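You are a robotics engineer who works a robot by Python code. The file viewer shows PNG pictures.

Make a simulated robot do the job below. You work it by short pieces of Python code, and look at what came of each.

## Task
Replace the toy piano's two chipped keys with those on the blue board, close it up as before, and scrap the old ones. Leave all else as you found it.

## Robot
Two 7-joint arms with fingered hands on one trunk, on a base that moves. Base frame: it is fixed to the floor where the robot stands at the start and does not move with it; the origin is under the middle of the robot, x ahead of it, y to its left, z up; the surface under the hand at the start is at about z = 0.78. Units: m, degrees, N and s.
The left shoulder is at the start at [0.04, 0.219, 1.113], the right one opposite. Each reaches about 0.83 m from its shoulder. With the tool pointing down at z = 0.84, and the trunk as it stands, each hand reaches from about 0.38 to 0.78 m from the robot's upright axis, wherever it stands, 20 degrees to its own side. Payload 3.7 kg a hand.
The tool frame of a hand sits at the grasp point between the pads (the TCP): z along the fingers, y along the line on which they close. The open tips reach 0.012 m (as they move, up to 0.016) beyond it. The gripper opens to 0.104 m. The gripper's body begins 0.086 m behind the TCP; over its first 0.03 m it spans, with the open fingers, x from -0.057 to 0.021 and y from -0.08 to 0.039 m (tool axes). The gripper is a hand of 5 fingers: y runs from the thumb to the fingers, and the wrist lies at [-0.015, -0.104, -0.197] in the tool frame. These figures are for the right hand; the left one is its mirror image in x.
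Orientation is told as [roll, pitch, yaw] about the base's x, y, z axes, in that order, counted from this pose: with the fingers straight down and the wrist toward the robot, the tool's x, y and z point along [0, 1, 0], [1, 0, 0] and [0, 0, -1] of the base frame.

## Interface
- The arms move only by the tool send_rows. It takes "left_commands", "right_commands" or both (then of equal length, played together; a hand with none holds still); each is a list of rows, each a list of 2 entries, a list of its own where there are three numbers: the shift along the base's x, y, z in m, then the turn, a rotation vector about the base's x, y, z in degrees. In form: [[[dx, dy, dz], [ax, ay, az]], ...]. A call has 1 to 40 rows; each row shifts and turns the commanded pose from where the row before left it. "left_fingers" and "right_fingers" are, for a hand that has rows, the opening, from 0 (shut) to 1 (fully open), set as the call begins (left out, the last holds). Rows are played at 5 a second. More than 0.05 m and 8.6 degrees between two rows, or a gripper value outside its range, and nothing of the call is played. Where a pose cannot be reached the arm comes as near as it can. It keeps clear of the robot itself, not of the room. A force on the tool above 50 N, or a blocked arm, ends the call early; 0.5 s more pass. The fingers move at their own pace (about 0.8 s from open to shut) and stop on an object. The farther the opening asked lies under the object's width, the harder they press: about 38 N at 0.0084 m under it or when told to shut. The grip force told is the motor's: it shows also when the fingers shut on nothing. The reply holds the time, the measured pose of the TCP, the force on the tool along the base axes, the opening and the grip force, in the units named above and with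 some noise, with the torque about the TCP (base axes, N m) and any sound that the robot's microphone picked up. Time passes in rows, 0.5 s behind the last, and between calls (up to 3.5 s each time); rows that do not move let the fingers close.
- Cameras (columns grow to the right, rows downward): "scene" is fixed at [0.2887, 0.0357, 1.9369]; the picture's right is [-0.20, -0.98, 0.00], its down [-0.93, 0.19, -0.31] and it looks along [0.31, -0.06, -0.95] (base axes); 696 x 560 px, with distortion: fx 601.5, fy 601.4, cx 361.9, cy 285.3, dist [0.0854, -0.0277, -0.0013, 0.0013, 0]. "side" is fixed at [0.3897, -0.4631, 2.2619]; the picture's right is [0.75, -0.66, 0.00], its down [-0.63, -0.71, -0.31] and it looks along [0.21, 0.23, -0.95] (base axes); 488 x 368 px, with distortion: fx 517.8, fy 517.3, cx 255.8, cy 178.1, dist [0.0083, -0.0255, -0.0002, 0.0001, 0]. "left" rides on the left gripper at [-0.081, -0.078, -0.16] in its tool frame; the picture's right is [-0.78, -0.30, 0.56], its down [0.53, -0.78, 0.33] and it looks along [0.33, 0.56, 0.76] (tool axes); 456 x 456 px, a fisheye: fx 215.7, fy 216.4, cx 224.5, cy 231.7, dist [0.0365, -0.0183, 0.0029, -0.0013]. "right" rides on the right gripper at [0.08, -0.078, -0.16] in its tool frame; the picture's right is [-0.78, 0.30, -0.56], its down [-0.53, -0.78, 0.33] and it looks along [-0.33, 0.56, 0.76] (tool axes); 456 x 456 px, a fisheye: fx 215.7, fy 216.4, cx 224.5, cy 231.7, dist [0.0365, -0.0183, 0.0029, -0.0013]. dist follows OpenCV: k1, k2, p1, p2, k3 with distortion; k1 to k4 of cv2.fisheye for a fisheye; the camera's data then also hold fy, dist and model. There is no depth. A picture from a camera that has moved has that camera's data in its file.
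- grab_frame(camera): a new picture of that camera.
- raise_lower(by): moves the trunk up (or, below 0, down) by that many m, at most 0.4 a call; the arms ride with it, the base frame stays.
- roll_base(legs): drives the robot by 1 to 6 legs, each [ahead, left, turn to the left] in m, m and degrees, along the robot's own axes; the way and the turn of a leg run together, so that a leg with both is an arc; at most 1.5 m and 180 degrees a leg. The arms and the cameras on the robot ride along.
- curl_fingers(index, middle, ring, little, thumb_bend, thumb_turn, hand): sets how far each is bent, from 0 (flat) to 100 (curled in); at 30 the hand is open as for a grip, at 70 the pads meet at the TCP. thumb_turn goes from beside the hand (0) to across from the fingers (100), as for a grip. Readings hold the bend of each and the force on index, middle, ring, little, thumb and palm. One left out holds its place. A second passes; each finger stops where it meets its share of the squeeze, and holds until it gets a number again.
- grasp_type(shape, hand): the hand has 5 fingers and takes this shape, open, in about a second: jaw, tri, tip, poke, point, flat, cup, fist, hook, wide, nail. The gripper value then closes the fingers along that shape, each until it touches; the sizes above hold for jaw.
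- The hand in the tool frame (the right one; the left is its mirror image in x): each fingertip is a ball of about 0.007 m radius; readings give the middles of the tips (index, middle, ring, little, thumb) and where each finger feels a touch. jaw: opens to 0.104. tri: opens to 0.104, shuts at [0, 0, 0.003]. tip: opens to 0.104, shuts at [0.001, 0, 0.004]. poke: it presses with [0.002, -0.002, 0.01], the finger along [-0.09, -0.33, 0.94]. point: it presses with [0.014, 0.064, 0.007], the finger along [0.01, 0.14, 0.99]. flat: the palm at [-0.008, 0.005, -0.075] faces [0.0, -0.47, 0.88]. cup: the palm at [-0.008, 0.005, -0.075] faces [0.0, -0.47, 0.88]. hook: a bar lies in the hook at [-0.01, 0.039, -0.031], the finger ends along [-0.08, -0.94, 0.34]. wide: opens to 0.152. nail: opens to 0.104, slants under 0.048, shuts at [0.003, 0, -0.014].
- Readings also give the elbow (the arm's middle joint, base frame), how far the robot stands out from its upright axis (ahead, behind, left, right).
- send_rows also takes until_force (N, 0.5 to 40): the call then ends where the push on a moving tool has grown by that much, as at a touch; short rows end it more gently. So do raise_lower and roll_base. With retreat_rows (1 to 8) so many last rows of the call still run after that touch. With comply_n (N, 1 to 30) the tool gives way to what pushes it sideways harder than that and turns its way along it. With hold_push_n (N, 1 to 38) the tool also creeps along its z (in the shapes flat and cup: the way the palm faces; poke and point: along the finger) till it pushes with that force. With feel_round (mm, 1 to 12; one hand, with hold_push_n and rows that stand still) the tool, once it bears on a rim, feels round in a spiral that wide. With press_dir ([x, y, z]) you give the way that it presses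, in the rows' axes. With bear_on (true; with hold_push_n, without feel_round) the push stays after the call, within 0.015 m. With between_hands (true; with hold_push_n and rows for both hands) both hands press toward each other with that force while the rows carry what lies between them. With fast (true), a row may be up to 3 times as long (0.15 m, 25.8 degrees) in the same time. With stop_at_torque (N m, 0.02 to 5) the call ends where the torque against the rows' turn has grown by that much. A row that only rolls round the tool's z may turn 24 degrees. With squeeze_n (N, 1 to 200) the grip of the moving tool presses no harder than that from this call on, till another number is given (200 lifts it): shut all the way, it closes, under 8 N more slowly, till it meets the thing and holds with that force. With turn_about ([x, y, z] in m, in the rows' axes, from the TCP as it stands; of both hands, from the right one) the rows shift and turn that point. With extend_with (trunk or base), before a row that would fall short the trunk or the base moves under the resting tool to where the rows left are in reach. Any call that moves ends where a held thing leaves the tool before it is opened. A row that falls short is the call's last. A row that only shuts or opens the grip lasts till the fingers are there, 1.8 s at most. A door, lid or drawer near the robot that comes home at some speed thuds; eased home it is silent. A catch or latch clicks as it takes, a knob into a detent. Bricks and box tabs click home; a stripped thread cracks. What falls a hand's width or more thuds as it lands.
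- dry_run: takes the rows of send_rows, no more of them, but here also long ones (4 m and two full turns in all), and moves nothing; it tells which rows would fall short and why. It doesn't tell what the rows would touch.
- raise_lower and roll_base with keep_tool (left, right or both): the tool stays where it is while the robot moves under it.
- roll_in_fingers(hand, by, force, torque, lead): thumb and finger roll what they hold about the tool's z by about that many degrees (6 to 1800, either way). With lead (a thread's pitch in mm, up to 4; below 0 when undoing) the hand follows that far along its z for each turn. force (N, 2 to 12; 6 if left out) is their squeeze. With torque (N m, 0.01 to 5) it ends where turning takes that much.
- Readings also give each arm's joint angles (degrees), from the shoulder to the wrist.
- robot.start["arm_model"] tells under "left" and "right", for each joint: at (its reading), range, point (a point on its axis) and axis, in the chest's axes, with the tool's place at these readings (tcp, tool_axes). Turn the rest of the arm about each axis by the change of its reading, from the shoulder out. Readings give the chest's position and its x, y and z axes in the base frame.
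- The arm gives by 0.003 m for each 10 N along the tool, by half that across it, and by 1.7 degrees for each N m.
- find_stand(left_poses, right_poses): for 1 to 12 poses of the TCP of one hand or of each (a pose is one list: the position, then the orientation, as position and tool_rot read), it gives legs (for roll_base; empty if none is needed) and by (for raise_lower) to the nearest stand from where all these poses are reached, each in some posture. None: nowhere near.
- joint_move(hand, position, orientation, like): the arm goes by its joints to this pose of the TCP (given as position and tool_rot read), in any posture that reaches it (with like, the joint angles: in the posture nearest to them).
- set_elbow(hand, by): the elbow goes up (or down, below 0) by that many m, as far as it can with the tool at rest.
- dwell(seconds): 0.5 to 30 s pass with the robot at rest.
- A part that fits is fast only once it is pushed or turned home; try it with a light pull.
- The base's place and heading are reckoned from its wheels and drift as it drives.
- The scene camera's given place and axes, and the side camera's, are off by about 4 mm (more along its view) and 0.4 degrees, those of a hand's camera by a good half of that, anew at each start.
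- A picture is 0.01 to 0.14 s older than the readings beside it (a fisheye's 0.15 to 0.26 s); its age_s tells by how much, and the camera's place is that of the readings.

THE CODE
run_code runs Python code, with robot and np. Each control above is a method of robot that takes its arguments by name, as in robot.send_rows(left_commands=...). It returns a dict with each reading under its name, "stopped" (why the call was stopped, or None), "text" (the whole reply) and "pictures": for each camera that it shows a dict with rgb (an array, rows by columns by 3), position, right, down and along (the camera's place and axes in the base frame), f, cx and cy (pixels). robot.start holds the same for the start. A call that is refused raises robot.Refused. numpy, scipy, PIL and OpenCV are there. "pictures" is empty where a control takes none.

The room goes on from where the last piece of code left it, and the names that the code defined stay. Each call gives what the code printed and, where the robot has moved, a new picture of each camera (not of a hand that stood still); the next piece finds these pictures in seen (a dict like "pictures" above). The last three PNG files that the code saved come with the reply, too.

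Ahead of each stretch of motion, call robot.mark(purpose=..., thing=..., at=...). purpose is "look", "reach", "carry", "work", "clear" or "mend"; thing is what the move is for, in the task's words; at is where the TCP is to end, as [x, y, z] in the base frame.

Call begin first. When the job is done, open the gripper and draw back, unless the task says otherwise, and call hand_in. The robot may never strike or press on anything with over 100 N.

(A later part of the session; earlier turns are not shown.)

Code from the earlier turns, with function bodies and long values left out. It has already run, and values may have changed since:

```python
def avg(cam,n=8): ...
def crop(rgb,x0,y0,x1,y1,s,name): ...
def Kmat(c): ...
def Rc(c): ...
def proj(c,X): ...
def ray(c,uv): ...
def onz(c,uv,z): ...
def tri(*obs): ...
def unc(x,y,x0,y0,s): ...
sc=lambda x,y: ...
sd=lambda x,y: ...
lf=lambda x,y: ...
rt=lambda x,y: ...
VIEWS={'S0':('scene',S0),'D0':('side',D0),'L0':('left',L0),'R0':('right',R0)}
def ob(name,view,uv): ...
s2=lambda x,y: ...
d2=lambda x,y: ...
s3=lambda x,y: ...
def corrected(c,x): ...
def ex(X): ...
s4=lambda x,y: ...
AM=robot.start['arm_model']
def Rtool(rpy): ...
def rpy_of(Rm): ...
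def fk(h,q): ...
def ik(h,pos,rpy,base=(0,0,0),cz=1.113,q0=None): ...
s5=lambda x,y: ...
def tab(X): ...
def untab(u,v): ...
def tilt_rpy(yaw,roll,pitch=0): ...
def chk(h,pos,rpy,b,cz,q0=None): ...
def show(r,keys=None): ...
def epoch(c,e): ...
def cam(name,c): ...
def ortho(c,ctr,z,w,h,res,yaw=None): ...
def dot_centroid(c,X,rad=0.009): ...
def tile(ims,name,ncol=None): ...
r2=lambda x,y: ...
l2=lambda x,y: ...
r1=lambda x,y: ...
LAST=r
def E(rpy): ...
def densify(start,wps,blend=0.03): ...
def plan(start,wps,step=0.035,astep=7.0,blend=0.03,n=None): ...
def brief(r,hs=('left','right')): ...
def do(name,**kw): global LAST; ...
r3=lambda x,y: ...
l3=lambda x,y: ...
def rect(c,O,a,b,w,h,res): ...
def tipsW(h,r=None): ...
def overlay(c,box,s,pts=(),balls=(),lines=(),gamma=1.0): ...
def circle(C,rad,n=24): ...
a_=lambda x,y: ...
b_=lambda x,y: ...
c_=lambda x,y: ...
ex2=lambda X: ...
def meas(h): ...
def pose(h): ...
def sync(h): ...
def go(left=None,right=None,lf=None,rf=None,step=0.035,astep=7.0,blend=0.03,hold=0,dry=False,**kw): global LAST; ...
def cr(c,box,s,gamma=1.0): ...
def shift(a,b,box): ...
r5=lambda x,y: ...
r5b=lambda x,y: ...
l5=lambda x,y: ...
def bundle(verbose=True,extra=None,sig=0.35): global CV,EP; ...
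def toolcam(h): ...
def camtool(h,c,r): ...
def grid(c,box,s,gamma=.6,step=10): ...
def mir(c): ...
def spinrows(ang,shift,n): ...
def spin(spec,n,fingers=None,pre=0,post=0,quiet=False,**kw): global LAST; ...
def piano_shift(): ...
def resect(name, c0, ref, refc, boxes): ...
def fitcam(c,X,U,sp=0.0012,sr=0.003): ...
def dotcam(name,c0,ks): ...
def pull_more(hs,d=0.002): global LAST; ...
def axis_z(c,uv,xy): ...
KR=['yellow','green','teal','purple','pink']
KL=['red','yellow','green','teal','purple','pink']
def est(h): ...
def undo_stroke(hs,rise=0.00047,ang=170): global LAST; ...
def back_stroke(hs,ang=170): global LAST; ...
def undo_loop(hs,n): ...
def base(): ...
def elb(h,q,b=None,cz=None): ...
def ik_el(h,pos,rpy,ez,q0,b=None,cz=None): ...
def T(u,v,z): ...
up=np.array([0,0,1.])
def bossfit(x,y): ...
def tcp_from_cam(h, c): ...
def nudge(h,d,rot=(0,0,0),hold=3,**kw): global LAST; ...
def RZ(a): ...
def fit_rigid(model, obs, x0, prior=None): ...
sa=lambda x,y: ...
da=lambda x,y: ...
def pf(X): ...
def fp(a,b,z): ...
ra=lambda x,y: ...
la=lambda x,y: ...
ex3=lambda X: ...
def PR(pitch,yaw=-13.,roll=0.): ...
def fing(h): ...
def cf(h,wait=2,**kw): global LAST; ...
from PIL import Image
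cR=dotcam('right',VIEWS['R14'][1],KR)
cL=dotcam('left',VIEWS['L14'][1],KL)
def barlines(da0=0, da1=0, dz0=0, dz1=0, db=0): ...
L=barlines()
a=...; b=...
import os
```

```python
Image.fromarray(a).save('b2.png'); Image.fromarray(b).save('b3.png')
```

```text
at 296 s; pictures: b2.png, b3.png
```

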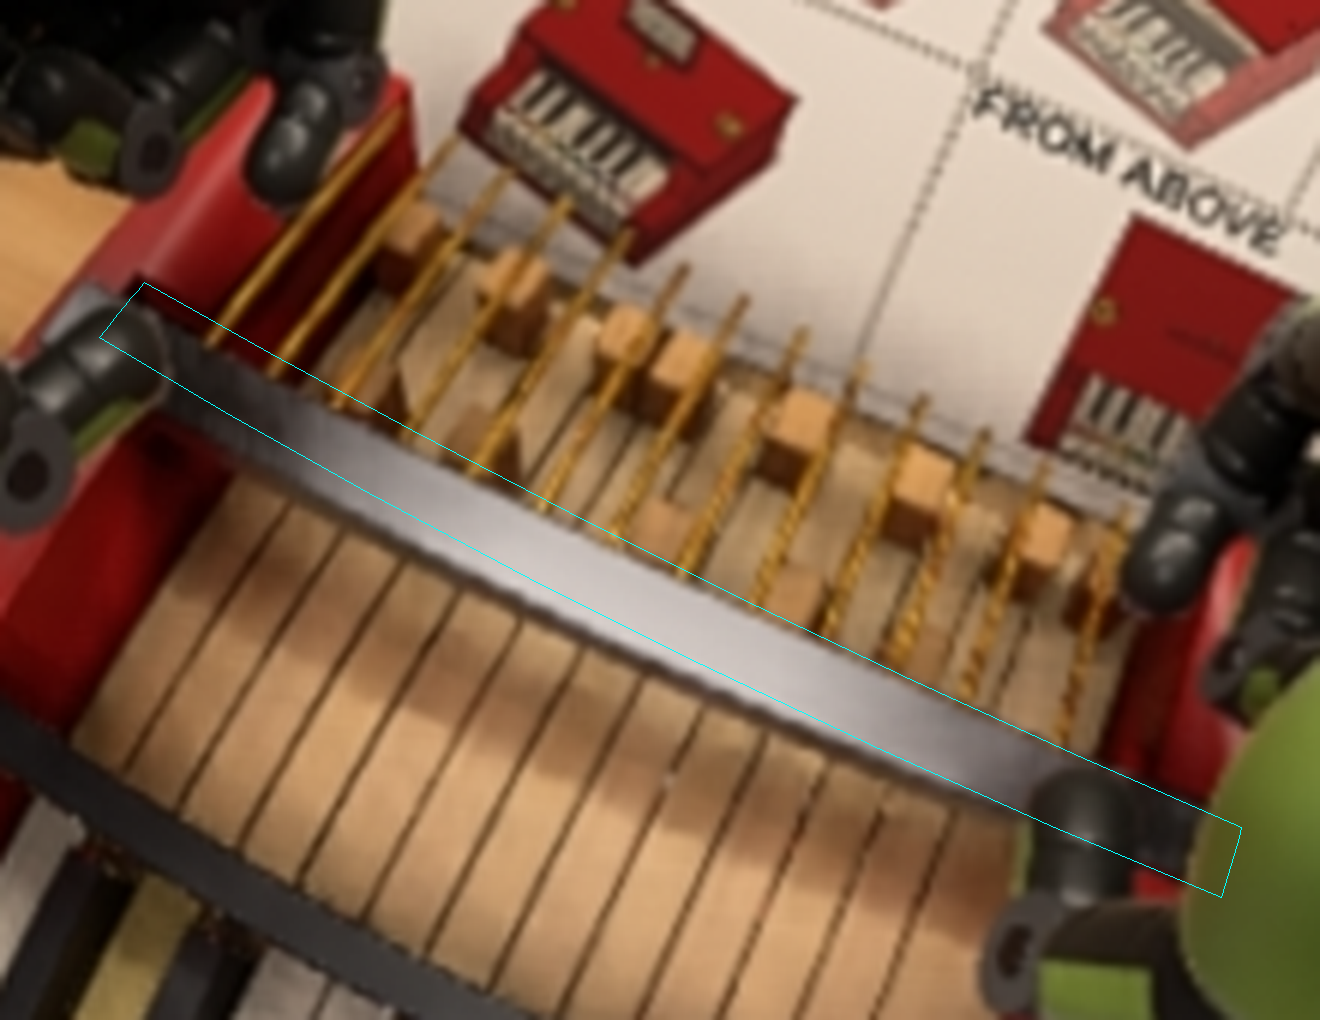

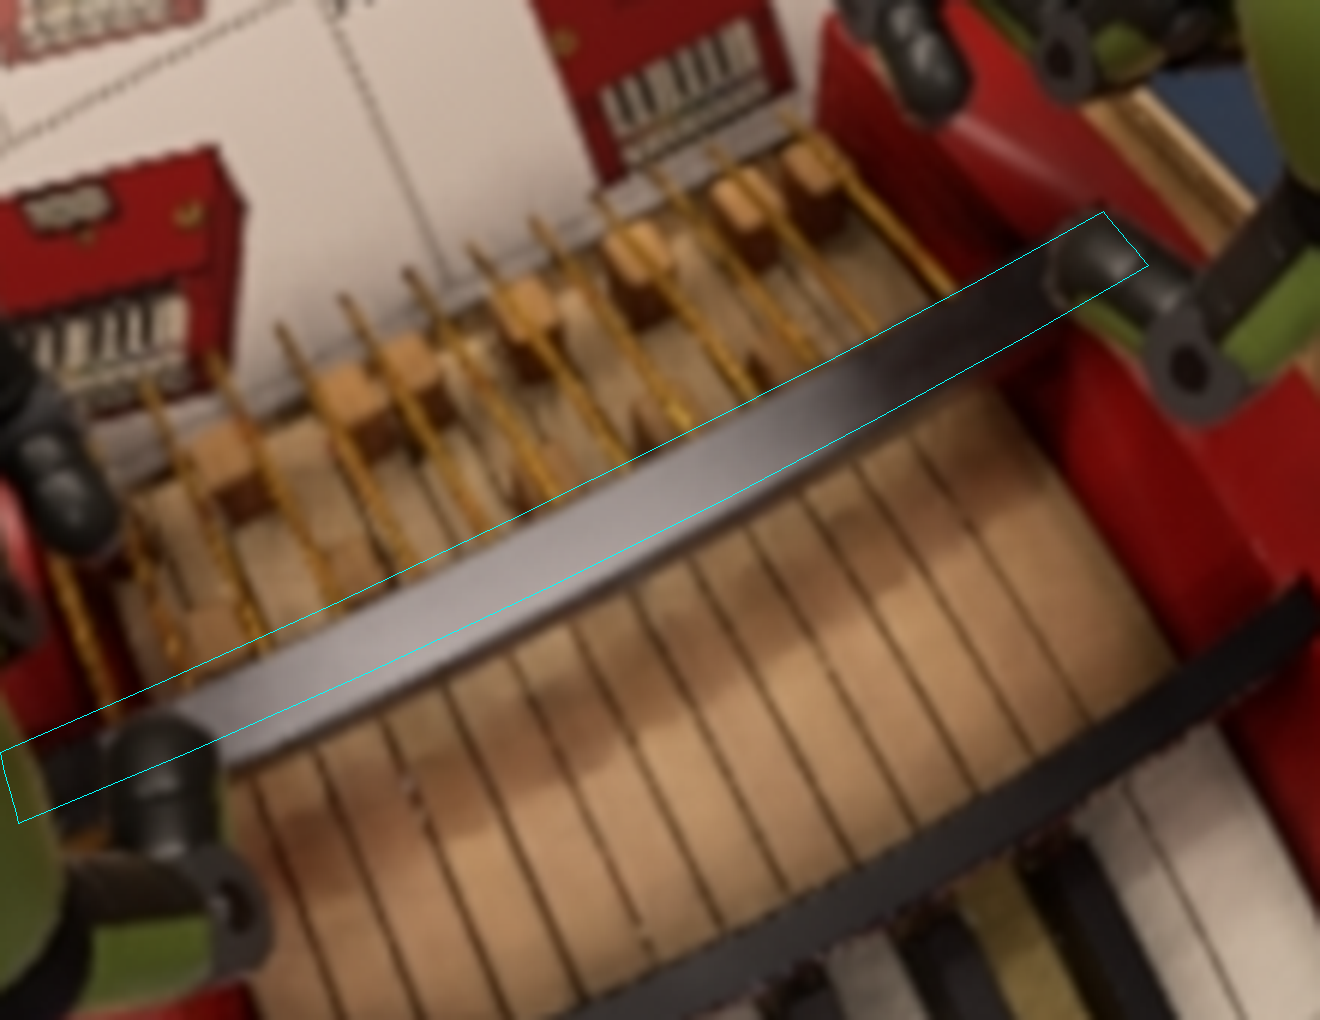

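```python
Rt=[(400,100),(457,138),(509,172),(566,200),(628,232),(686,265),(745,297),(803,330),(865,363),(925,397),(985,430),(1045,463),(1125,510)]
Rr=[(210,340),(273,374),(338,405),(403,440),(472,475),(542,508),(612,543),(685,575),(755,610),(826,640),(896,667),(966,698),(1062,740)]
Lt=[None,(88,430),(145,385),(212,355),(280,325),(343,295),(408,268),(470,242),(533,218),(597,195),(652,170),(712,147),(785,115)]
Lr=[(112,718),(187,685),(263,652),(337,612),(415,577),(485,540),(560,500),(628,463),(692,435),(755,400),(815,367),(872,335),(950,293)]
print(np.round(pf(cR['position']),4),np.round(pf(cL['position']),4))
for i in range(13):
    o=[]
    for A,B in ((Rr,Lr),(Rt,Lt)):
        if B[i] is None: continue
        r=tri((cR,unc(*A[i],40,150,6)),(cL,unc(*B[i],200,160,6)))
        X=r[0] if isinstance(r,tuple) else r
        o.append(np.round(pf(X),4).tolist())
    print(i,o)
print(tcp_from_cam('right',cR), tcp_from_cam('left',cL))
print(pf(tcp_from_cam('right',cR)[0]),pf(tcp_from_cam('left',cL)[0]))
```

```text
[-0.0519 -0.0363  1.0746] [-0.0552  0.0383  1.0712]
0 [[0.029, 0.0907, 0.874]]
1 [[0.0302, 0.0772, 0.8713], [0.0918, 0.0796, 0.8687]]
2 [[0.0311, 0.0633, 0.8701], [0.0921, 0.0656, 0.8694]]
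3 [[0.0316, 0.0491, 0.87], [0.091, 0.0513, 0.8705]]
4 [[0.0318, 0.0347, 0.8697], [0.0913, 0.0371, 0.8694]]
5 [[0.033, 0.0213, 0.868], [0.0911, 0.0236, 0.8688]]
6 [[0.0326, 0.007, 0.8699], [0.0902, 0.0101, 0.8689]]
7 [[0.0337, -0.0066, 0.8689], [0.0896, -0.003, 0.8686]]
8 [[0.0347, -0.0198, 0.8656], [0.0897, -0.0165, 0.8671]]
9 [[0.0353, -0.0331, 0.8655], [0.0882, -0.0299, 0.8674]]
10 [[0.036, -0.0461, 0.8657], [0.0892, -0.0431, 0.8652]]
11 [[0.0369, -0.0596, 0.8643], [0.0879, -0.0564, 0.8657]]
12 [[0.0375, -0.0786, 0.8634], [0.088, -0.0748, 0.8637]]
(array([ 0.6537, -0.1434,  0.8955]), array([ 14.619 ,   0.1682, -12.9413])) (array([0.683 , 0.0006, 0.8977]), array([-15.1442,  -0.3224, -13.1911]))
[ 0.0289 -0.0733  0.8955] [0.025  0.0736 0.8977]
at 296 s; pictures: none, as the robot has not moved
```

```python
def ztop(b): return 0.8695+(b+0.11)/(0.204)*0.0095
def onbar(c,uv):
    z=0.874
    for k in range(4):
        X=onz(c,uv,z); z=ztop(pf(X)[1])
    return np.round(pf(X),4)
print('back R',[onbar(cR,unc(*p,40,150,6)).tolist() for p in [(215,347),(403,442),(612,547),(826,645),(1040,738)]])
print('front R',[onbar(cR,unc(*p,40,150,6)).tolist() for p in [(200,432),(400,535),(640,655),(900,768),(1010,815)]])
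print('back L',[onbar(cL,unc(*p,200,160,6)).tolist() for p in [(190,690),(415,580),(628,467),(815,370),(950,295)]])
print('front L',[onbar(cL,unc(*p,200,160,6)).tolist() for p in [(230,770),(500,635),(750,505),(950,385)]])
for h in ('left','right'):
    print(h,[np.round(pf(x),4).tolist() for x in tipsW(h)])
S=avg('scene',6); D=avg('side',6)
cS=cam('scene',S); cD=cam('side',D)
oS=ortho(cS,fp(0.02,0,0.872),0.872,0.32,0.26,0.0004)
oD=ortho(cD,fp(0.02,0,0.872),0.872,0.32,0.26,0.0004)
print(type(oS))
tile([oS[0] if isinstance(oS,tuple) else oS,oD[0] if isinstance(oD,tuple) else oD],'a.png')
```

```text
back R [[0.026, 0.0859, 0.8786], [0.0282, 0.046, 0.8768], [0.0295, 0.0056, 0.8749], [0.0314, -0.0336, 0.8731], [0.0332, -0.0733, 0.8712]]
front R [[0.0116, 0.078, 0.8783], [0.0137, 0.0373, 0.8764], [0.0152, -0.0071, 0.8743], [0.0176, -0.053, 0.8722], [0.0182, -0.073, 0.8712]]
back L [[0.0266, 0.0757, 0.8781], [0.0286, 0.0351, 0.8763], [0.031, -0.005, 0.8744], [0.032, -0.0429, 0.8726], [0.0332, -0.0738, 0.8712]]
front L [[0.0113, 0.074, 0.8781], [0.0139, 0.0266, 0.8759], [0.0156, -0.0197, 0.8737], [0.0183, -0.0627, 0.8717]]
left [[0.0443, 0.0774, 0.913], [0.0204, 0.0966, 0.9419], [0.0163, 0.1139, 0.9456], [0.0154, 0.1257, 0.9483], [0.0027, 0.0762, 0.9146]]
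right [[0.0482, -0.0754, 0.91], [0.0257, -0.0944, 0.9392], [0.0218, -0.1115, 0.9428], [0.0197, -0.1242, 0.9457], [0.008, -0.0752, 0.91]]
<class 'tuple'>
at 296 s; pictures: a.png
```

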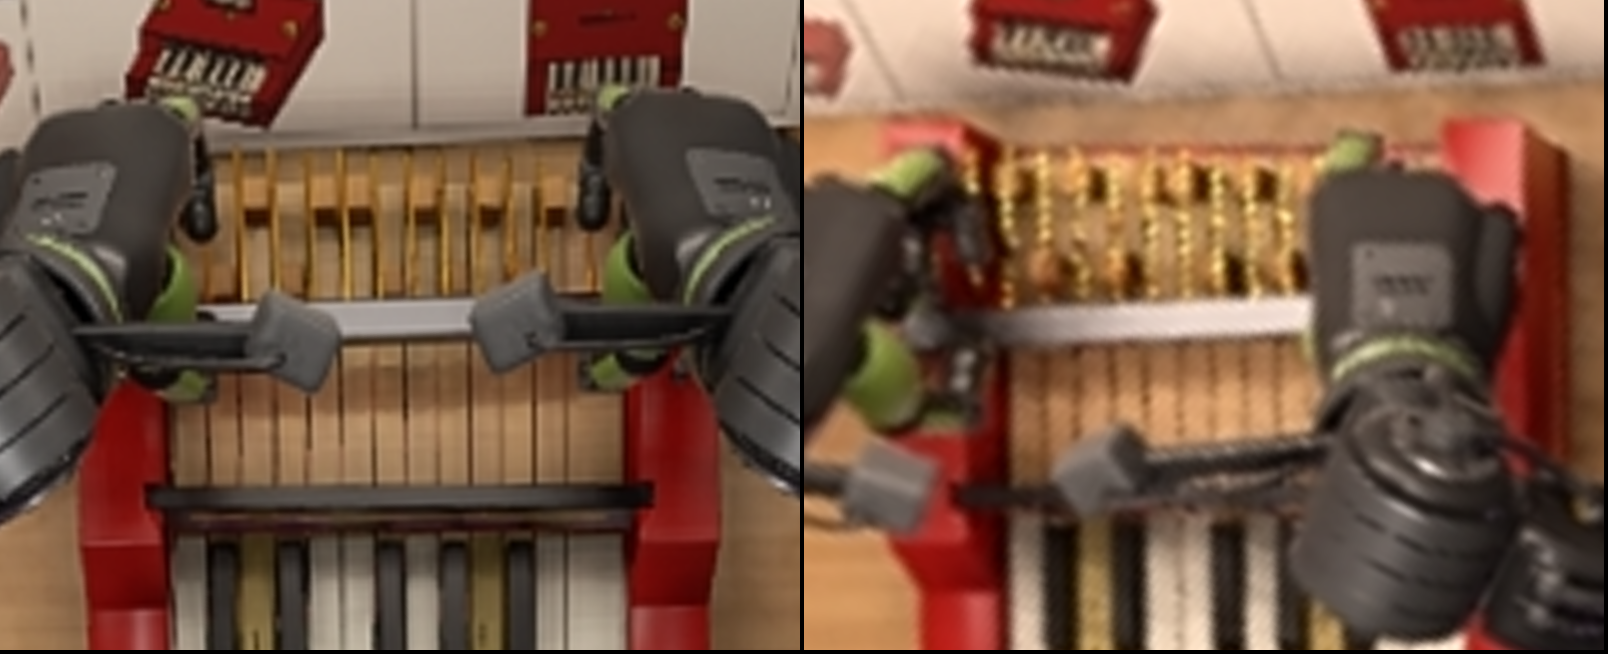

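```python
for n,pr,pl in [('Lidx',(283,168),(75,512)),('Ridx',(1165,572),(932,85)),('Lth',(122,355),(165,770)),('Rth',(1080,820),(1095,260))]:
    r=tri((cR,unc(*pr,40,150,6)),(cL,unc(*pl,200,160,6)))
    print(n,np.round(pf(r[0] if isinstance(r,tuple) else r),4), r[1] if isinstance(r,tuple) else '')
balls=[(x,0.007) for h in ('left','right') for x in np.array(tipsW(h))[[0,4]]]
try:
    a=overlay(cR,(40,150,260,320),4,balls=balls); b=overlay(cL,(200,160,420,330),4,balls=balls)
except Exception as e:
    print(e); balls=[x for x,_ in balls]
    a=overlay(cR,(40,150,260,320),4,balls=balls); b=overlay(cL,(200,160,420,330),4,balls=balls)
tile([a,b],'a.png')
```

```text
Lidx [0.0439 0.076  0.9138] [array([ 0.2, -0.6]), array([0.4, 0.7])]
Ridx [ 0.0509 -0.0759  0.9082] [array([-0.1,  0.4]), array([-0.2, -0.4])]
Lth [0.0031 0.0755 0.9143] [array([-0.3,  0.7]), array([-0.4, -0.8])]
Rth [ 0.0086 -0.0751  0.9111] [array([ 0.3, -0.8]), array([0.5, 0.8])]
setting an array element with a sequence. The requested array has an inhomogeneous shape after 1 dimensions. The detected shape was (2,) + inhomogeneous part.
at 296 s; pictures: a.png
```

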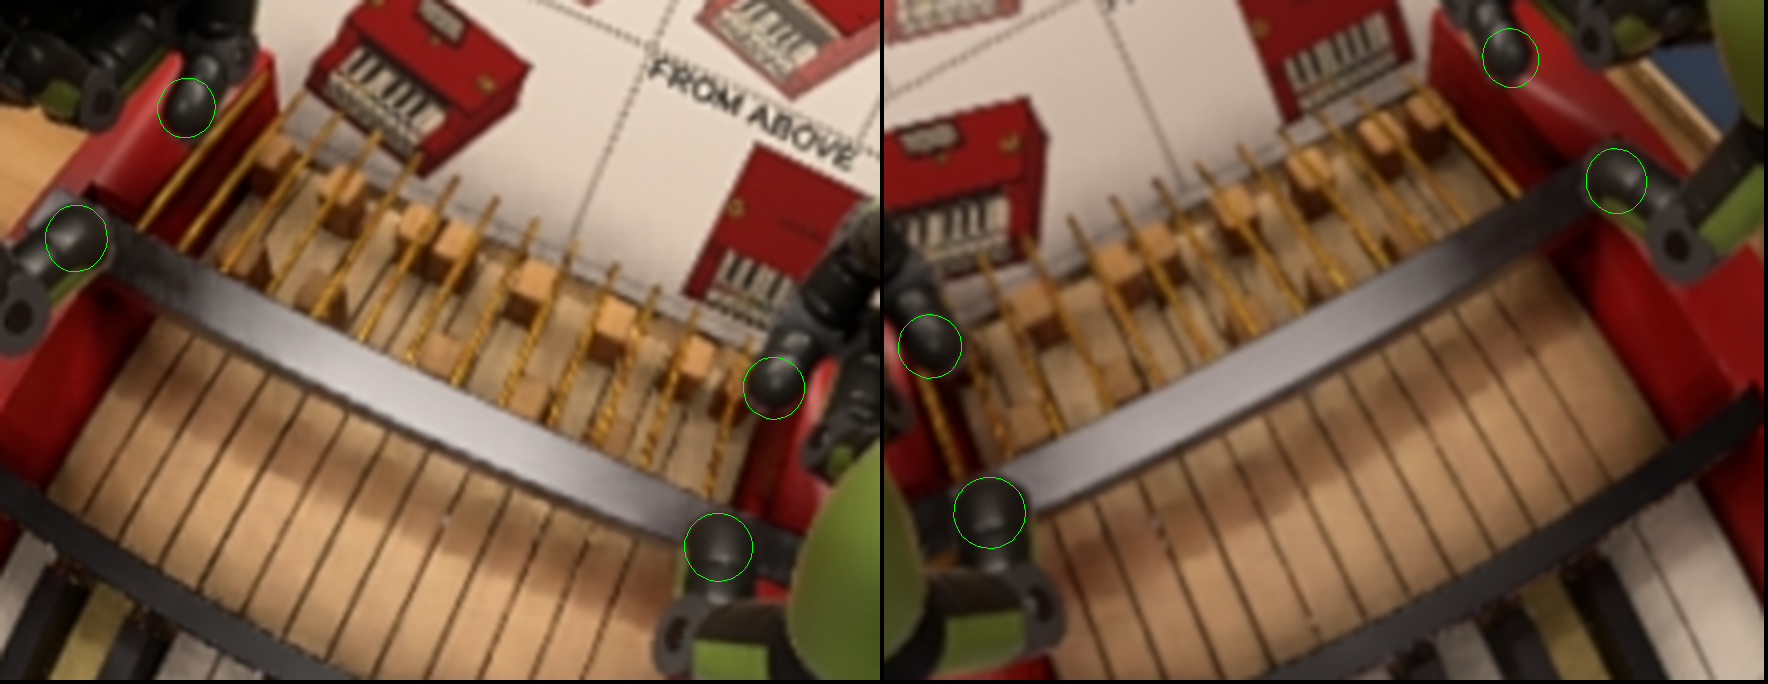

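```python
GR=(fp(0.0238,-0.0665,0.852),[15,0,-10.3]); GL=(fp(0.0198,0.069,0.8594),[-15,0,-10.3])
def two(c,yaw,zr,zl=None,half=0.06778):
    d=np.array([-np.sin(np.radians(yaw)),np.cos(np.radians(yaw)),0])
    zl=zr if zl is None else zl
    return ([c[0]+d[0]*half,c[1]+d[1]*half,zl],[-15,0,yaw]),([c[0]-d[0]*half,c[1]-d[1]*half,zr],[15,0,yaw])
print(np.linalg.norm(GR[0]-GL[0])/2)
qR=LAST['right_joint angles']; qL=LAST['left_joint angles']
for (u,v,yaw) in [(0.585,-0.28,-28),(0.60,-0.28,-20),(0.60,-0.275,-13),(0.585,-0.28,-35)]:
    l,r=two(T(u,v,0),yaw,0.781)
    print((u,v,yaw))
    for ez in (0.93,0.98,1.03):
        print('  R',ez,ik_el('right',r[0],r[1],ez,qR))
    for ez in (0.98,1.05):
        print('  L',ez,ik_el('left',l[0],l[1],ez,qL))
print(AM['right'] if 0 else [ (j['range']) for j in robot.start['arm_model']['right']['joints']] if 'joints' in robot.start['arm_model']['right'] else robot.start['arm_model']['right'].keys())
```

```text
0.06788042795975877
(0.585, -0.28, -28)
  R 0.93 (0.0, array([ 138.,  140., -138.,  123.,   50.,  -60.,   32.]), array([ 0.16 , -0.417,  0.93 ]))
  R 0.98 (0.0, array([ 128.,  131., -137.,  123.,   50.,  -51.,   41.]), array([ 0.163, -0.448,  0.98 ]))
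  R 1.03 (0.0, array([ 116.,  124., -135.,  123.,   48.,  -43.,   51.]), array([ 0.176, -0.47 ,  1.03 ]))
  L 0.98 (30.7, array([ 61., -21., -90.,  67.,  32., -53.,  72.]), array([0.404, 0.191, 0.973]))
  L 1.05 (30.7, array([ 61., -21., -90.,  67.,  32., -53.,  72.]), array([0.405, 0.191, 0.973]))
(0.6, -0.28, -20)
  R 0.93 (0.0, array([ 143.,  136., -140.,  116.,   58.,  -60.,   21.]), array([ 0.189, -0.425,  0.93 ]))
  R 0.98 (0.0, array([ 132.,  127., -139.,  116.,   60.,  -50.,   28.]), array([ 0.191, -0.455,  0.98 ]))
  R 1.03 (0.0, array([ 120.,  120., -136.,  116.,   61.,  -40.,   36.]), array([ 0.202, -0.475,  1.03 ]))
  L 0.98 (36.1, array([ 60., -21., -90.,  68.,  28., -57.,  80.]), array([0.402, 0.19 , 0.969]))
  L 1.05 (36.1, array([ 60., -21., -90.,  68.,  28., -57.,  81.]), array([0.403, 0.19 , 0.969]))
(0.6, -0.275, -13)
  R 0.93 (0.0, array([-34.,  46.,  39., 112.,  64., -61.,  11.]), array([ 0.204, -0.427,  0.93 ]))
  R 0.98 (0.0, array([-45.,  55.,  39., 112.,  68., -50.,  17.]), array([ 0.205, -0.457,  0.98 ]))
  R 1.03 (0.0, array([-58.,  63.,  43., 112.,  70., -40.,  23.]), array([ 0.216, -0.476,  1.03 ]))
  L 0.98 (36.2, array([ 58., -21., -90.,  70.,  23., -63.,  88.]), array([0.399, 0.189, 0.963]))
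  L 1.05 (36.2, array([ 59., -21., -90.,  70.,  23., -63.,  88.]), array([0.399, 0.189, 0.963]))
(0.585, -0.28, -35)
  R 0.93 (0.0, array([ 137.,  141., -139.,  127.,   42.,  -62.,   43.]), array([ 0.151, -0.413,  0.93 ]))
  R 0.98 (0.0, array([ 127.,  133., -138.,  127.,   41.,  -54.,   54.]), array([ 0.156, -0.446,  0.98 ]))
  R 1.03 (0.0, array([ 115.,  125., -136.,  127.,   39.,  -46.,   65.]), array([ 0.171, -0.469,  1.03 ]))
  L 0.98 (31.9, array([ 62., -21., -90.,  64.,  39., -48.,  62.]), array([0.408, 0.192, 0.979]))
  L 1.05 (31.9, array([ 62., -21., -90.,  64.,  39., -48.,  62.]), array([0.408, 0.192, 0.979]))
dict_keys(['at', 'range', 'point', 'axis', 'slides', 'tcp', 'tool_axes'])
at 296 s; pictures: none, as the robot has not moved
```

```python
am=robot.start['arm_model']['left']; print(am['range'], am['slides'])
print(base())
b0=base()
for cz in (1.113,1.16,1.06):
  for (u,v,yaw) in [(0.585,-0.27,-28),(0.56,-0.27,-28),(0.56,-0.27,-40),(0.60,-0.25,-45),(0.62,-0.24,-60),(0.62,-0.22,-75)]:
    l,r=two(T(u,v,0),yaw,0.781)
    eL=ik_el('left',l[0],l[1],0.98,qL,b0,cz); eR=ik_el('right',r[0],r[1],0.95,[40,40,-40,120,35,-94,70],b0,cz)
    print(cz,(u,v,yaw),'L',eL[0],eL[1],'R',eR[0],eR[1],eR[2])
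```

```text
[[-66.0, 170.0], [-23.0, 147.0], [-147.0, 147.0], [2.0, 144.0], [-164.0, 164.0], [-115.0, 115.0], [-172.0, 172.0]] [False, False, False, False, False, False, False]
(0.1478, -0.0016, 2.9)
1.113 (0.585, -0.27, -28) L 23.7 [ 61. -21. -90.  66.  33. -54.  71.] R 0.0 [ 134.  136. -139.  124.   48.  -57.   38.] [ 0.162 -0.431  0.95 ]
1.113 (0.56, -0.27, -28) L 17.6 [ 60. -21. -90.  70.  31. -59.  73.] R 0.0 [ 131.  140. -136.  127.   49.  -57.   36.] [ 0.135 -0.421  0.95 ]
1.113 (0.56, -0.27, -40) L 19.4 [ 62. -21. -90.  65.  42. -49.  56.] R 0.0 [ 129.  142. -139.  134.   34.  -61.   55.] [ 0.123 -0.416  0.95 ]
1.113 (0.6, -0.25, -45) L 23.2 [ 66. -21. -90.  56.  56. -42.  41.] R 0.3 [ 119.  117. -145.  133.   24.  -59.   92.] [ 0.211 -0.477  1.034]
1.113 (0.62, -0.24, -60) L 46.1 [ 68. -21. -90.  47.  78. -36.   9.] R 0.1 [ 108.   96. -145.  136.   19.  -73.  130.] [ 0.313 -0.48   1.093]
1.113 (0.62, -0.22, -75) L 61.6 [ 69. -21. -90.  43.  96. -38. -18.] R 0.0 [ -12.   60.  -12.  138.   12. -104.  122.] [ 0.298 -0.437  0.95 ]
1.16 (0.585, -0.27, -28) L 26.6 [ 54. -21. -90.  62.  27. -50.  69.] R 0.4 [ 113.  116. -145.  119.   33.  -33.   69.] [ 0.208 -0.48   1.096]
1.16 (0.56, -0.27, -28) L 19.2 [ 52. -21. -90.  66.  25. -54.  71.] R 0.0 [ 135.  145. -143.  122.   44.  -53.   31.] [ 0.132 -0.4    0.97 ]
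1.16 (0.56, -0.27, -40) L 22.7 [ 55. -21. -90.  60.  37. -45.  54.] R 0.4 [ 105.  118. -145.  128.   13.  -42.   96.] [ 0.19  -0.48   1.109]
1.16 (0.6, -0.25, -45) L 28.8 [ 59. -21. -90.  52.  51. -38.  38.] R 0.1 [ 100.  101. -145.  127.    8.  -50.  120.] [ 0.28  -0.485  1.136]
1.16 (0.62, -0.24, -60) L 53.3 [ 62. -21. -90.  45.  75. -32.   6.] R 0.0 [-31.  42.  11. 130.   7. -78.  88.] [ 0.201 -0.405  0.95 ]
1.16 (0.62, -0.22, -75) L 69.1 [ 64. -21. -90.  41.  93. -35. -21.] R 0.0 [-18.  48. -10. 132.   1. -98. 114.] [ 0.259 -0.408  0.95 ]
1.06 (0.585, -0.27, -28) L 22.4 [ 70. -21. -90.  70.  41. -58.  74.] R 0.0 [-57.  52.  53. 128.  55. -57.  45.] [ 0.17 -0.46  0.95]
1.06 (0.56, -0.27, -28) L 17.5 [ 69. -21. -90.  75.  39. -62.  76.] R 0.0 [-60.  47.  56. 132.  55. -57.  43.] [ 0.142 -0.451  0.95 ]
1.06 (0.56, -0.27, -40) L 17.7 [ 71. -21. -90.  69.  49. -52.  59.] R 0.0 [-61.  46.  53. 139.  42. -63.  63.] [ 0.133 -0.448  0.95 ]
1.06 (0.6, -0.25, -45) L 19.4 [ 74. -21. -90.  59.  62. -45.  43.] R 0.0 [-53.  56.  43. 138.  35. -70.  78.] [ 0.194 -0.465  0.95 ]
1.06 (0.62, -0.24, -60) L 40.7 [ 75. -21. -90.  50.  83. -39.  11.] R 0.0 [-40.  64.  26. 141.  26. -87. 103.] [ 0.253 -0.469  0.95 ]
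1.06 (0.62, -0.22, -75) L 55.7 [ 76. -21. -90.  45. 100. -41. -15.] R 4.5 [  -2.   70.  -15.  142.   27. -108.  128.] [ 0.335 -0.453  0.949]
at 296 s; pictures: none, as the robot has not moved
```

```python
a=cr(cR,(0,80,130,250),6,0.55); b=cr(cL,(326,80,456,250),6,0.55)
tile([a,b],'a.png')
a=cr(cR,(210,180,310,340),6,0.55); b=cr(cL,(146,180,246,340),6,0.55)
tile([a,b],'b.png')
for hd in (-5,-10,-15):
  b1=(b0[0],b0[1],hd)
  for (u,v,yaw) in [(0.585,-0.28,-28),(0.60,-0.28,-20),(0.60,-0.28,-13)]:
    l,r=two(T(u,v,0),yaw,0.781)
    eL=ik_el('left',l[0],l[1],1.0,qL,b1,1.113); eR=ik_el('right',r[0],r[1],0.95,[40,40,-40,120,35,-94,70],b1,1.113)
    print(hd,(u,v,yaw),'L',eL[0],eL[1],'R',eR[0],eR[1],eR[2])
```

```text
-5 (0.585, -0.28, -28) L 0.0 [ 67. -21. -93.  62.  38. -58.  77.] R 0.0 [-33.  53.  27. 120.  48. -57.  40.] [ 0.164 -0.45   0.95 ]
-5 (0.6, -0.28, -20) L 5.6 [ 64. -21. -90.  63.  31. -63.  84.] R 0.0 [-25.  56.  23. 113.  57. -56.  27.] [ 0.191 -0.453  0.95 ]
-5 (0.6, -0.28, -13) L 10.4 [ 63. -21. -90.  66.  26. -69.  92.] R 0.0 [-22.  57.  21. 108.  65. -56.  16.] [ 0.204 -0.454  0.95 ]
-10 (0.585, -0.28, -28) L 0.0 [ 68. -15. -93.  68.  37. -60.  81.] R 0.0 [-20.  57.  13. 118.  47. -57.  42.] [ 0.166 -0.458  0.95 ]
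-10 (0.6, -0.28, -20) L 0.0 [ 68. -17. -93.  66.  34. -65.  89.] R 0.0 [-12.  59.   8. 110.  56. -56.  29.] [ 0.192 -0.459  0.95 ]
-10 (0.6, -0.28, -13) L 0.0 [ 67. -19. -94.  67.  31. -71.  98.] R 0.0 [ -7.  59.   6. 105.  64. -56.  17.] [ 0.205 -0.459  0.95 ]
-15 (0.585, -0.28, -28) L 0.0 [ 69.  -9. -92.  73.  35. -62.  85.] R 0.0 [ -6.  59.  -2. 115.  47. -58.  43.] [ 0.167 -0.462  0.95 ]
-15 (0.6, -0.28, -20) L 0.0 [ 68. -11. -93.  72.  33. -67.  93.] R 0.0 [  3.  59.  -8. 107.  56. -56.  29.] [ 0.193 -0.462  0.95 ]
-15 (0.6, -0.28, -13) L 0.0 [ 68. -13. -94.  72.  31. -73. 101.] R 0.0 [  8.  59. -10. 102.  64. -56.  17.] [ 0.205 -0.461  0.95 ]
at 296 s; pictures: a.png, b.png
```

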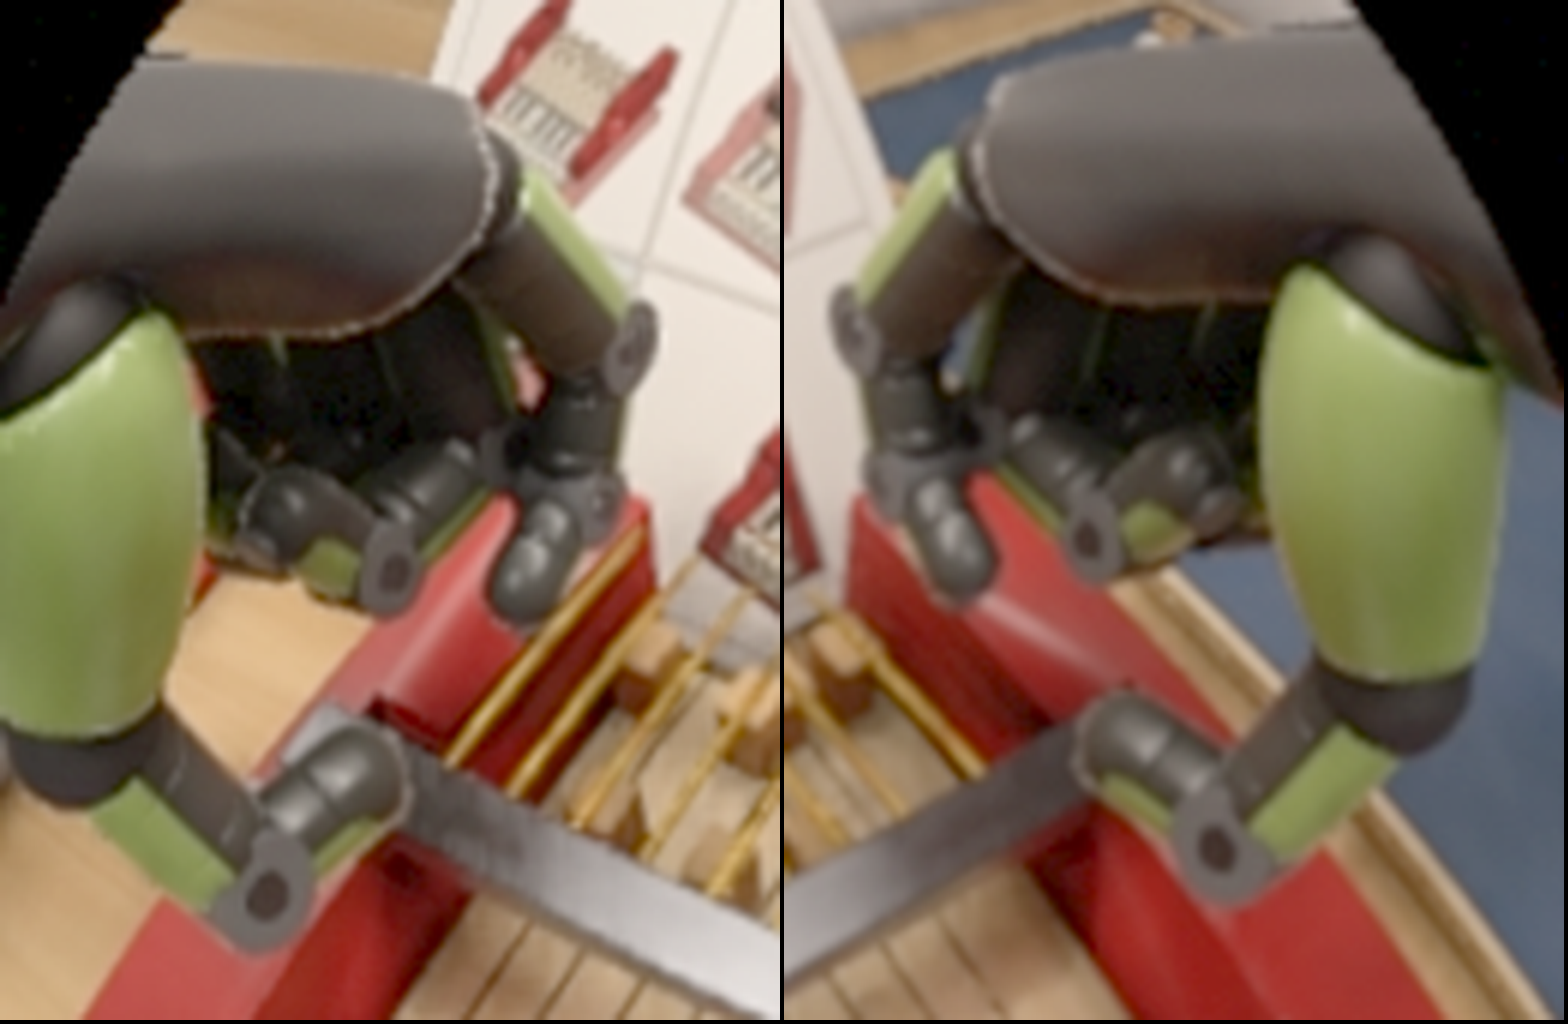

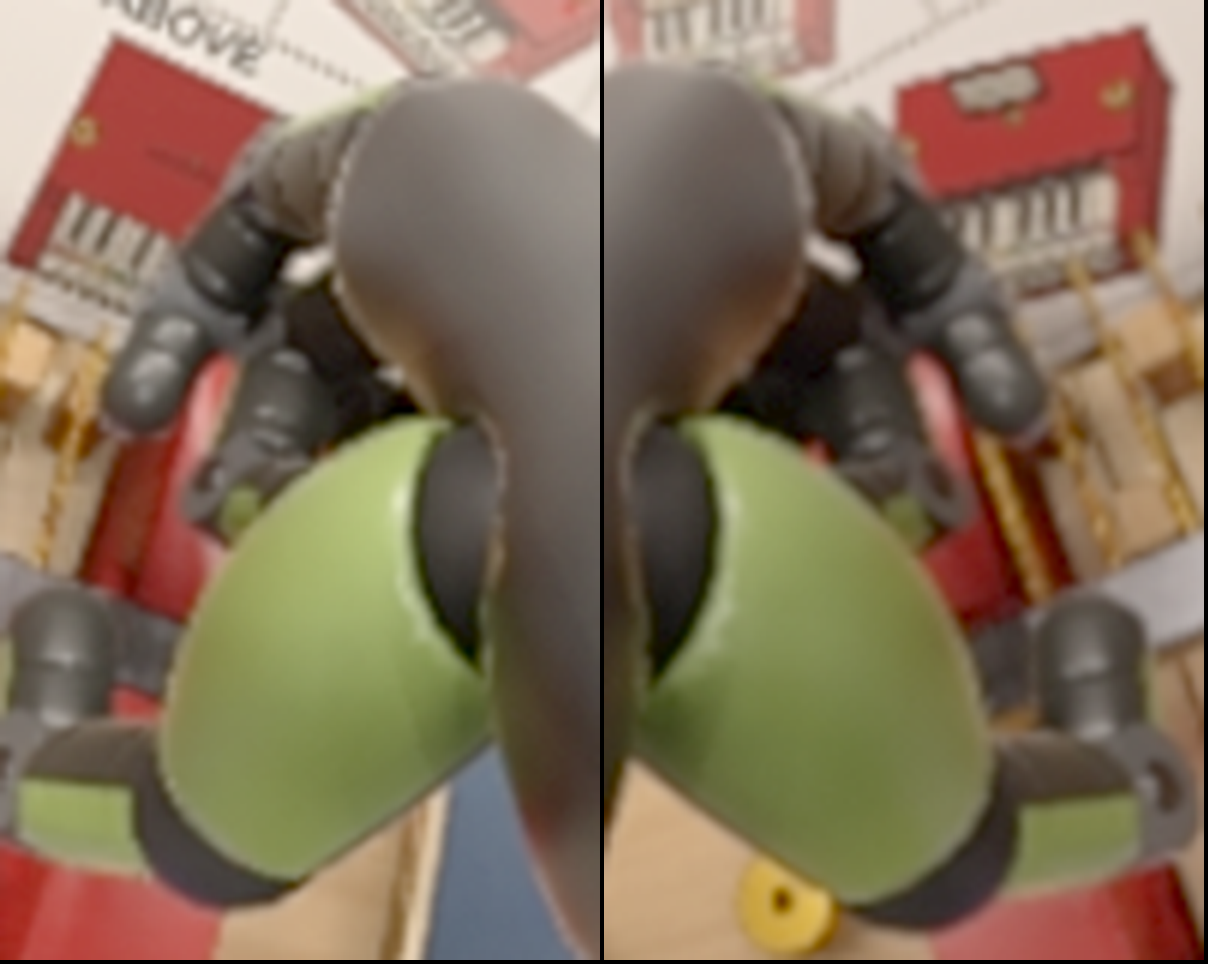

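```python
robot.mark(purpose='reach',thing='tine bar',at=GR[0].tolist())
r=go(left=[(GL[0]+up*0.016,GL[1]),(GL[0]+up*0.009,GL[1])],right=[(GR[0]+up*0.016,GR[1]),(GR[0]+up*0.009,GR[1])],step=0.012,blend=0.004)
r=go(left=[GL],right=[GR],step=0.003,until_force=2.5)
for h in ('left','right'):
    print(h,[np.round(pf(x),4).tolist() for x in np.array(tipsW(h))[[0,4]]], LAST[h+'_contact_force'], LAST[h+'_finger forces'])
cR=dotcam('right',avg('right',4),KR); cL=dotcam('left',avg('left',4),KL)
tile([cr(cR,(60,170,280,340),4,0.7),cr(cL,(176,170,396,340),4,0.7)],'a.png')
```

```text
t 297.3 stopped: None
  left [0.6762, -0.0019, 0.8675] [-14.8, -0.3, -10.4] F [-0.3, -0.3, -0.8] T [0.01, -0.02, -0.02] gap 0.0267 grip 0.2 ff [0.0, 0.0, 0.0, 0.0, 0.1, 0.0]
    q [78.3, 24.6, -85.7, 97.6, 51.1, -61.5, 71.3] elbow(tab) [0.375 0.441 1.055] chest z 1.1131
  right [0.6524, -0.1381, 0.8621] [15.1, 0.5, -10.6] F [-0.6, -0.8, -0.5] T [0.01, 0.0, -0.01] gap 0.026 grip 0.0 ff [0.0, 0.0, 0.1, 0.0, 0.0, 0.1]
    q [40.7, 40.6, -41.1, 119.1, 33.0, -87.9, 68.8] elbow(tab) [ 0.462 -0.313  0.933] chest z 1.1131
  >> left joints allow a turn about the tool's z of: [130.0, -130.0]
  >> right joints allow a turn about the tool's z of: [100.0, -230.0]
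    left meas-cmd mm [-0.7  0.7 -0.9] [ 0.2 -0.3 -0.1]
    right meas-cmd mm [ 2.1 -2.5  1.1] [ 0.1  0.5 -0.3]
t 298.7 stopped: stopped in row 4 (left hand): the force on the tool changed by as much as was asked; the commanded pose now lies on the row's line, as far along as the tool got
  left [0.6764, -0.0038, 0.8641] [-15.0, -0.4, -10.4] F [0.2, 0.2, 2.2] T [0.0, -0.03, 0.02] gap 0.0267 grip 0.0 ff [1.4, 0.0, 0.1, 0.0, 0.1, 0.1]
    q [77.8, 24.6, -85.7, 97.3, 50.6, -61.2, 71.3] elbow(tab) [0.375 0.439 1.053] chest z 1.1131
  right [0.6524, -0.1377, 0.858] [15.1, 0.5, -10.6] F [0.0, -0.2, -0.4] T [0.01, 0.04, -0.01] gap 0.026 grip 0.0 ff [0.0, 0.1, 0.0, 0.0, 0.1, 0.1]
    q [40.0, 40.6, -41.3, 118.8, 32.3, -87.1, 68.7] elbow(tab) [ 0.46  -0.315  0.932] chest z 1.1131
  >> left_touch: [[0.0031, 0.0193, -0.008], -, -, -, -]
  >> left joints allow a turn about the tool's z of: [120.0, -130.0]
  >> right joints allow a turn about the tool's z of: [100.0, -230.0]
  >> stopped in row 4 (left hand): the force on the tool changed by as much as was asked; the commanded pose now lies on the row's line, as far along as the tool got
    left meas-cmd mm [-0.5 -1.2  0. ] [ 0.  -0.4 -0.1]
    right meas-cmd mm [ 2.1 -2.1  0.1] [ 0.1  0.5 -0.3]
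left [[0.0398, 0.0709, 0.8782], [-0.0017, 0.0677, 0.8797]] [0.2, 0.2, 2.2] [1.4, 0.0, 0.1, 0.0, 0.1, 0.1]
right [[0.0461, -0.0694, 0.8721], [0.0059, -0.0708, 0.8723]] [0.0, -0.2, -0.4] [0.0, 0.1, 0.0, 0.0, 0.1, 0.1]
at 299 s; pictures: scene, right, left, side, a.png
```

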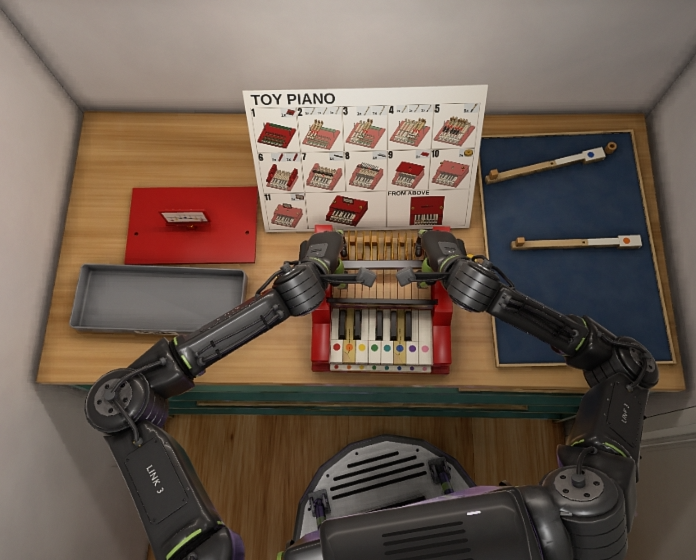

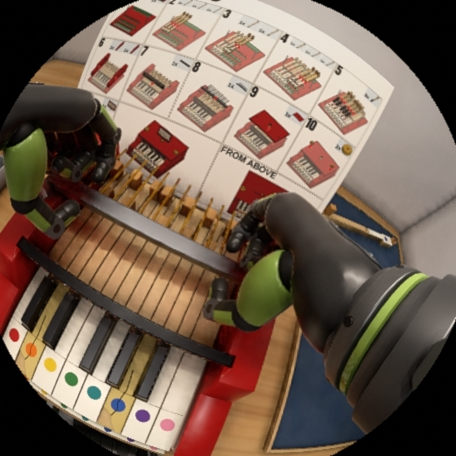

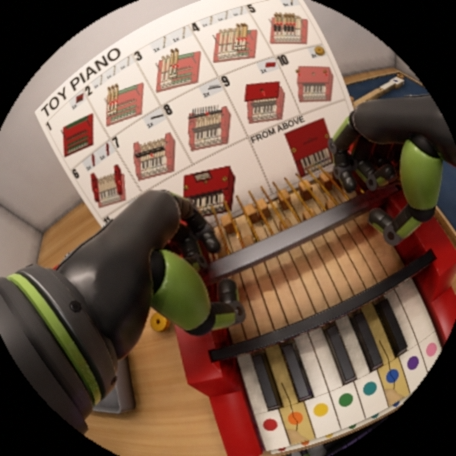

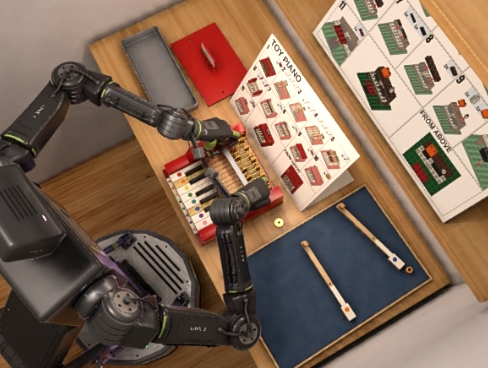

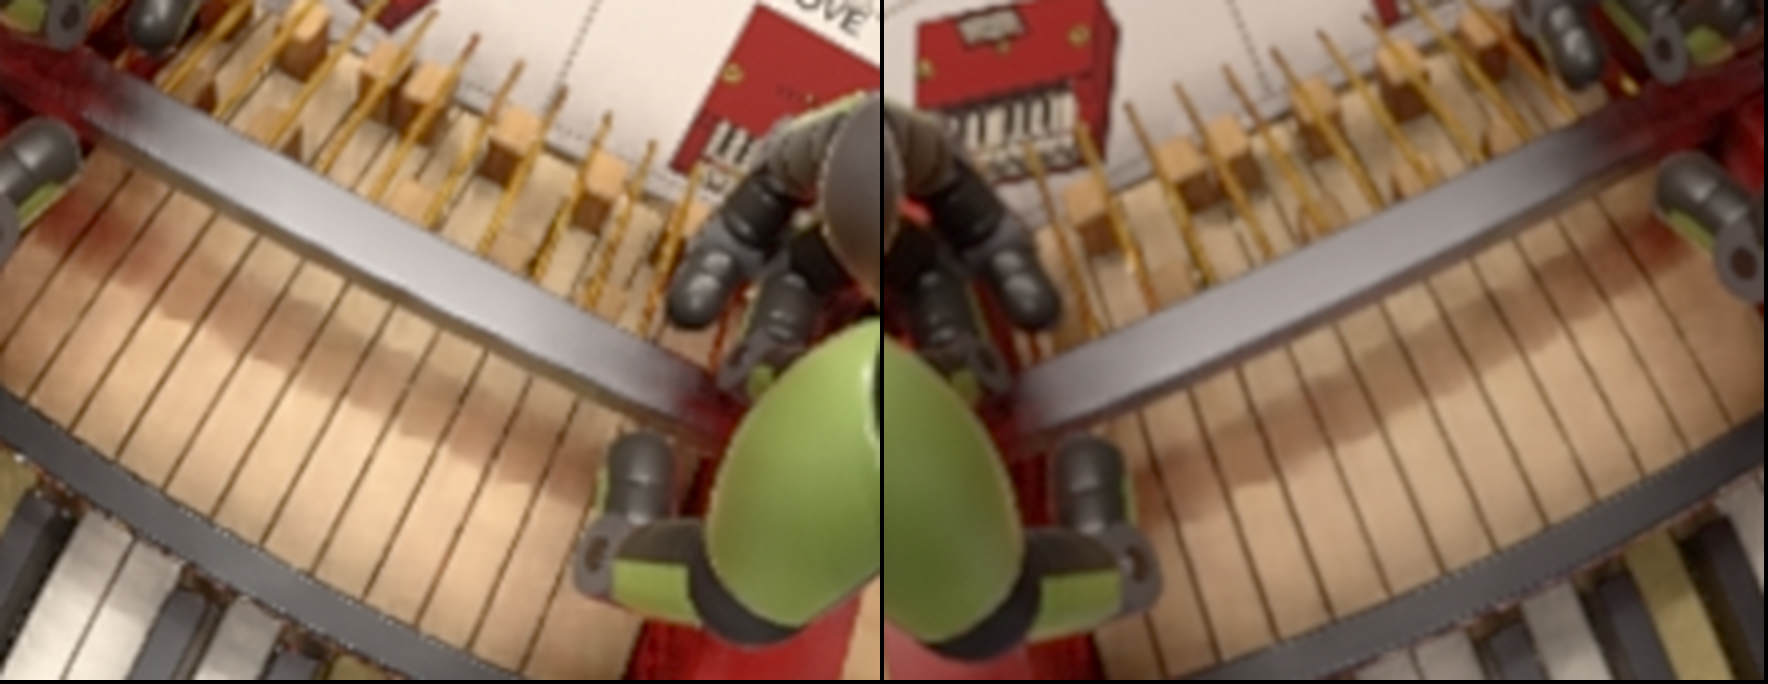

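```python
print(pf(tcp_from_cam('right',cR)[0]),pf(tcp_from_cam('left',cL)[0]))
TN=[(fp(0.029,0.0907,0.873),fp(0.093,0.0935,0.873)),(fp(0.0302,0.0772,0.8713),fp(0.0918,0.0796,0.8700)),(fp(0.0311,0.0633,0.8705),fp(0.0921,0.0656,0.8694)),(fp(0.0316,0.0491,0.870),fp(0.091,0.0513,0.8705)),
    (fp(0.0369,-0.0596,0.8643),fp(0.0879,-0.0564,0.8657)),(fp(0.0375,-0.0786,0.8634),fp(0.088,-0.0748,0.8637))]
balls=[x for h in ('left','right') for x in np.array(tipsW(h))[[0,4]]]
ims=[overlay(cR,(65,140,145,220),9,lines=TN,balls=balls,gamma=0.6),overlay(cL,(180,205,260,285),9,lines=TN,balls=balls,gamma=0.6)]
tile(ims,'a.png')
ims=[overlay(cR,(200,210,280,290),9,lines=TN,balls=balls,gamma=0.6),overlay(cL,(310,140,390,220),9,lines=TN,balls=balls,gamma=0.6)]
tile(ims,'b.png')
```

```text
[ 0.0262 -0.0662  0.8568] [0.0214 0.0692 0.8639]
at 299 s; pictures: a.png, b.png
```

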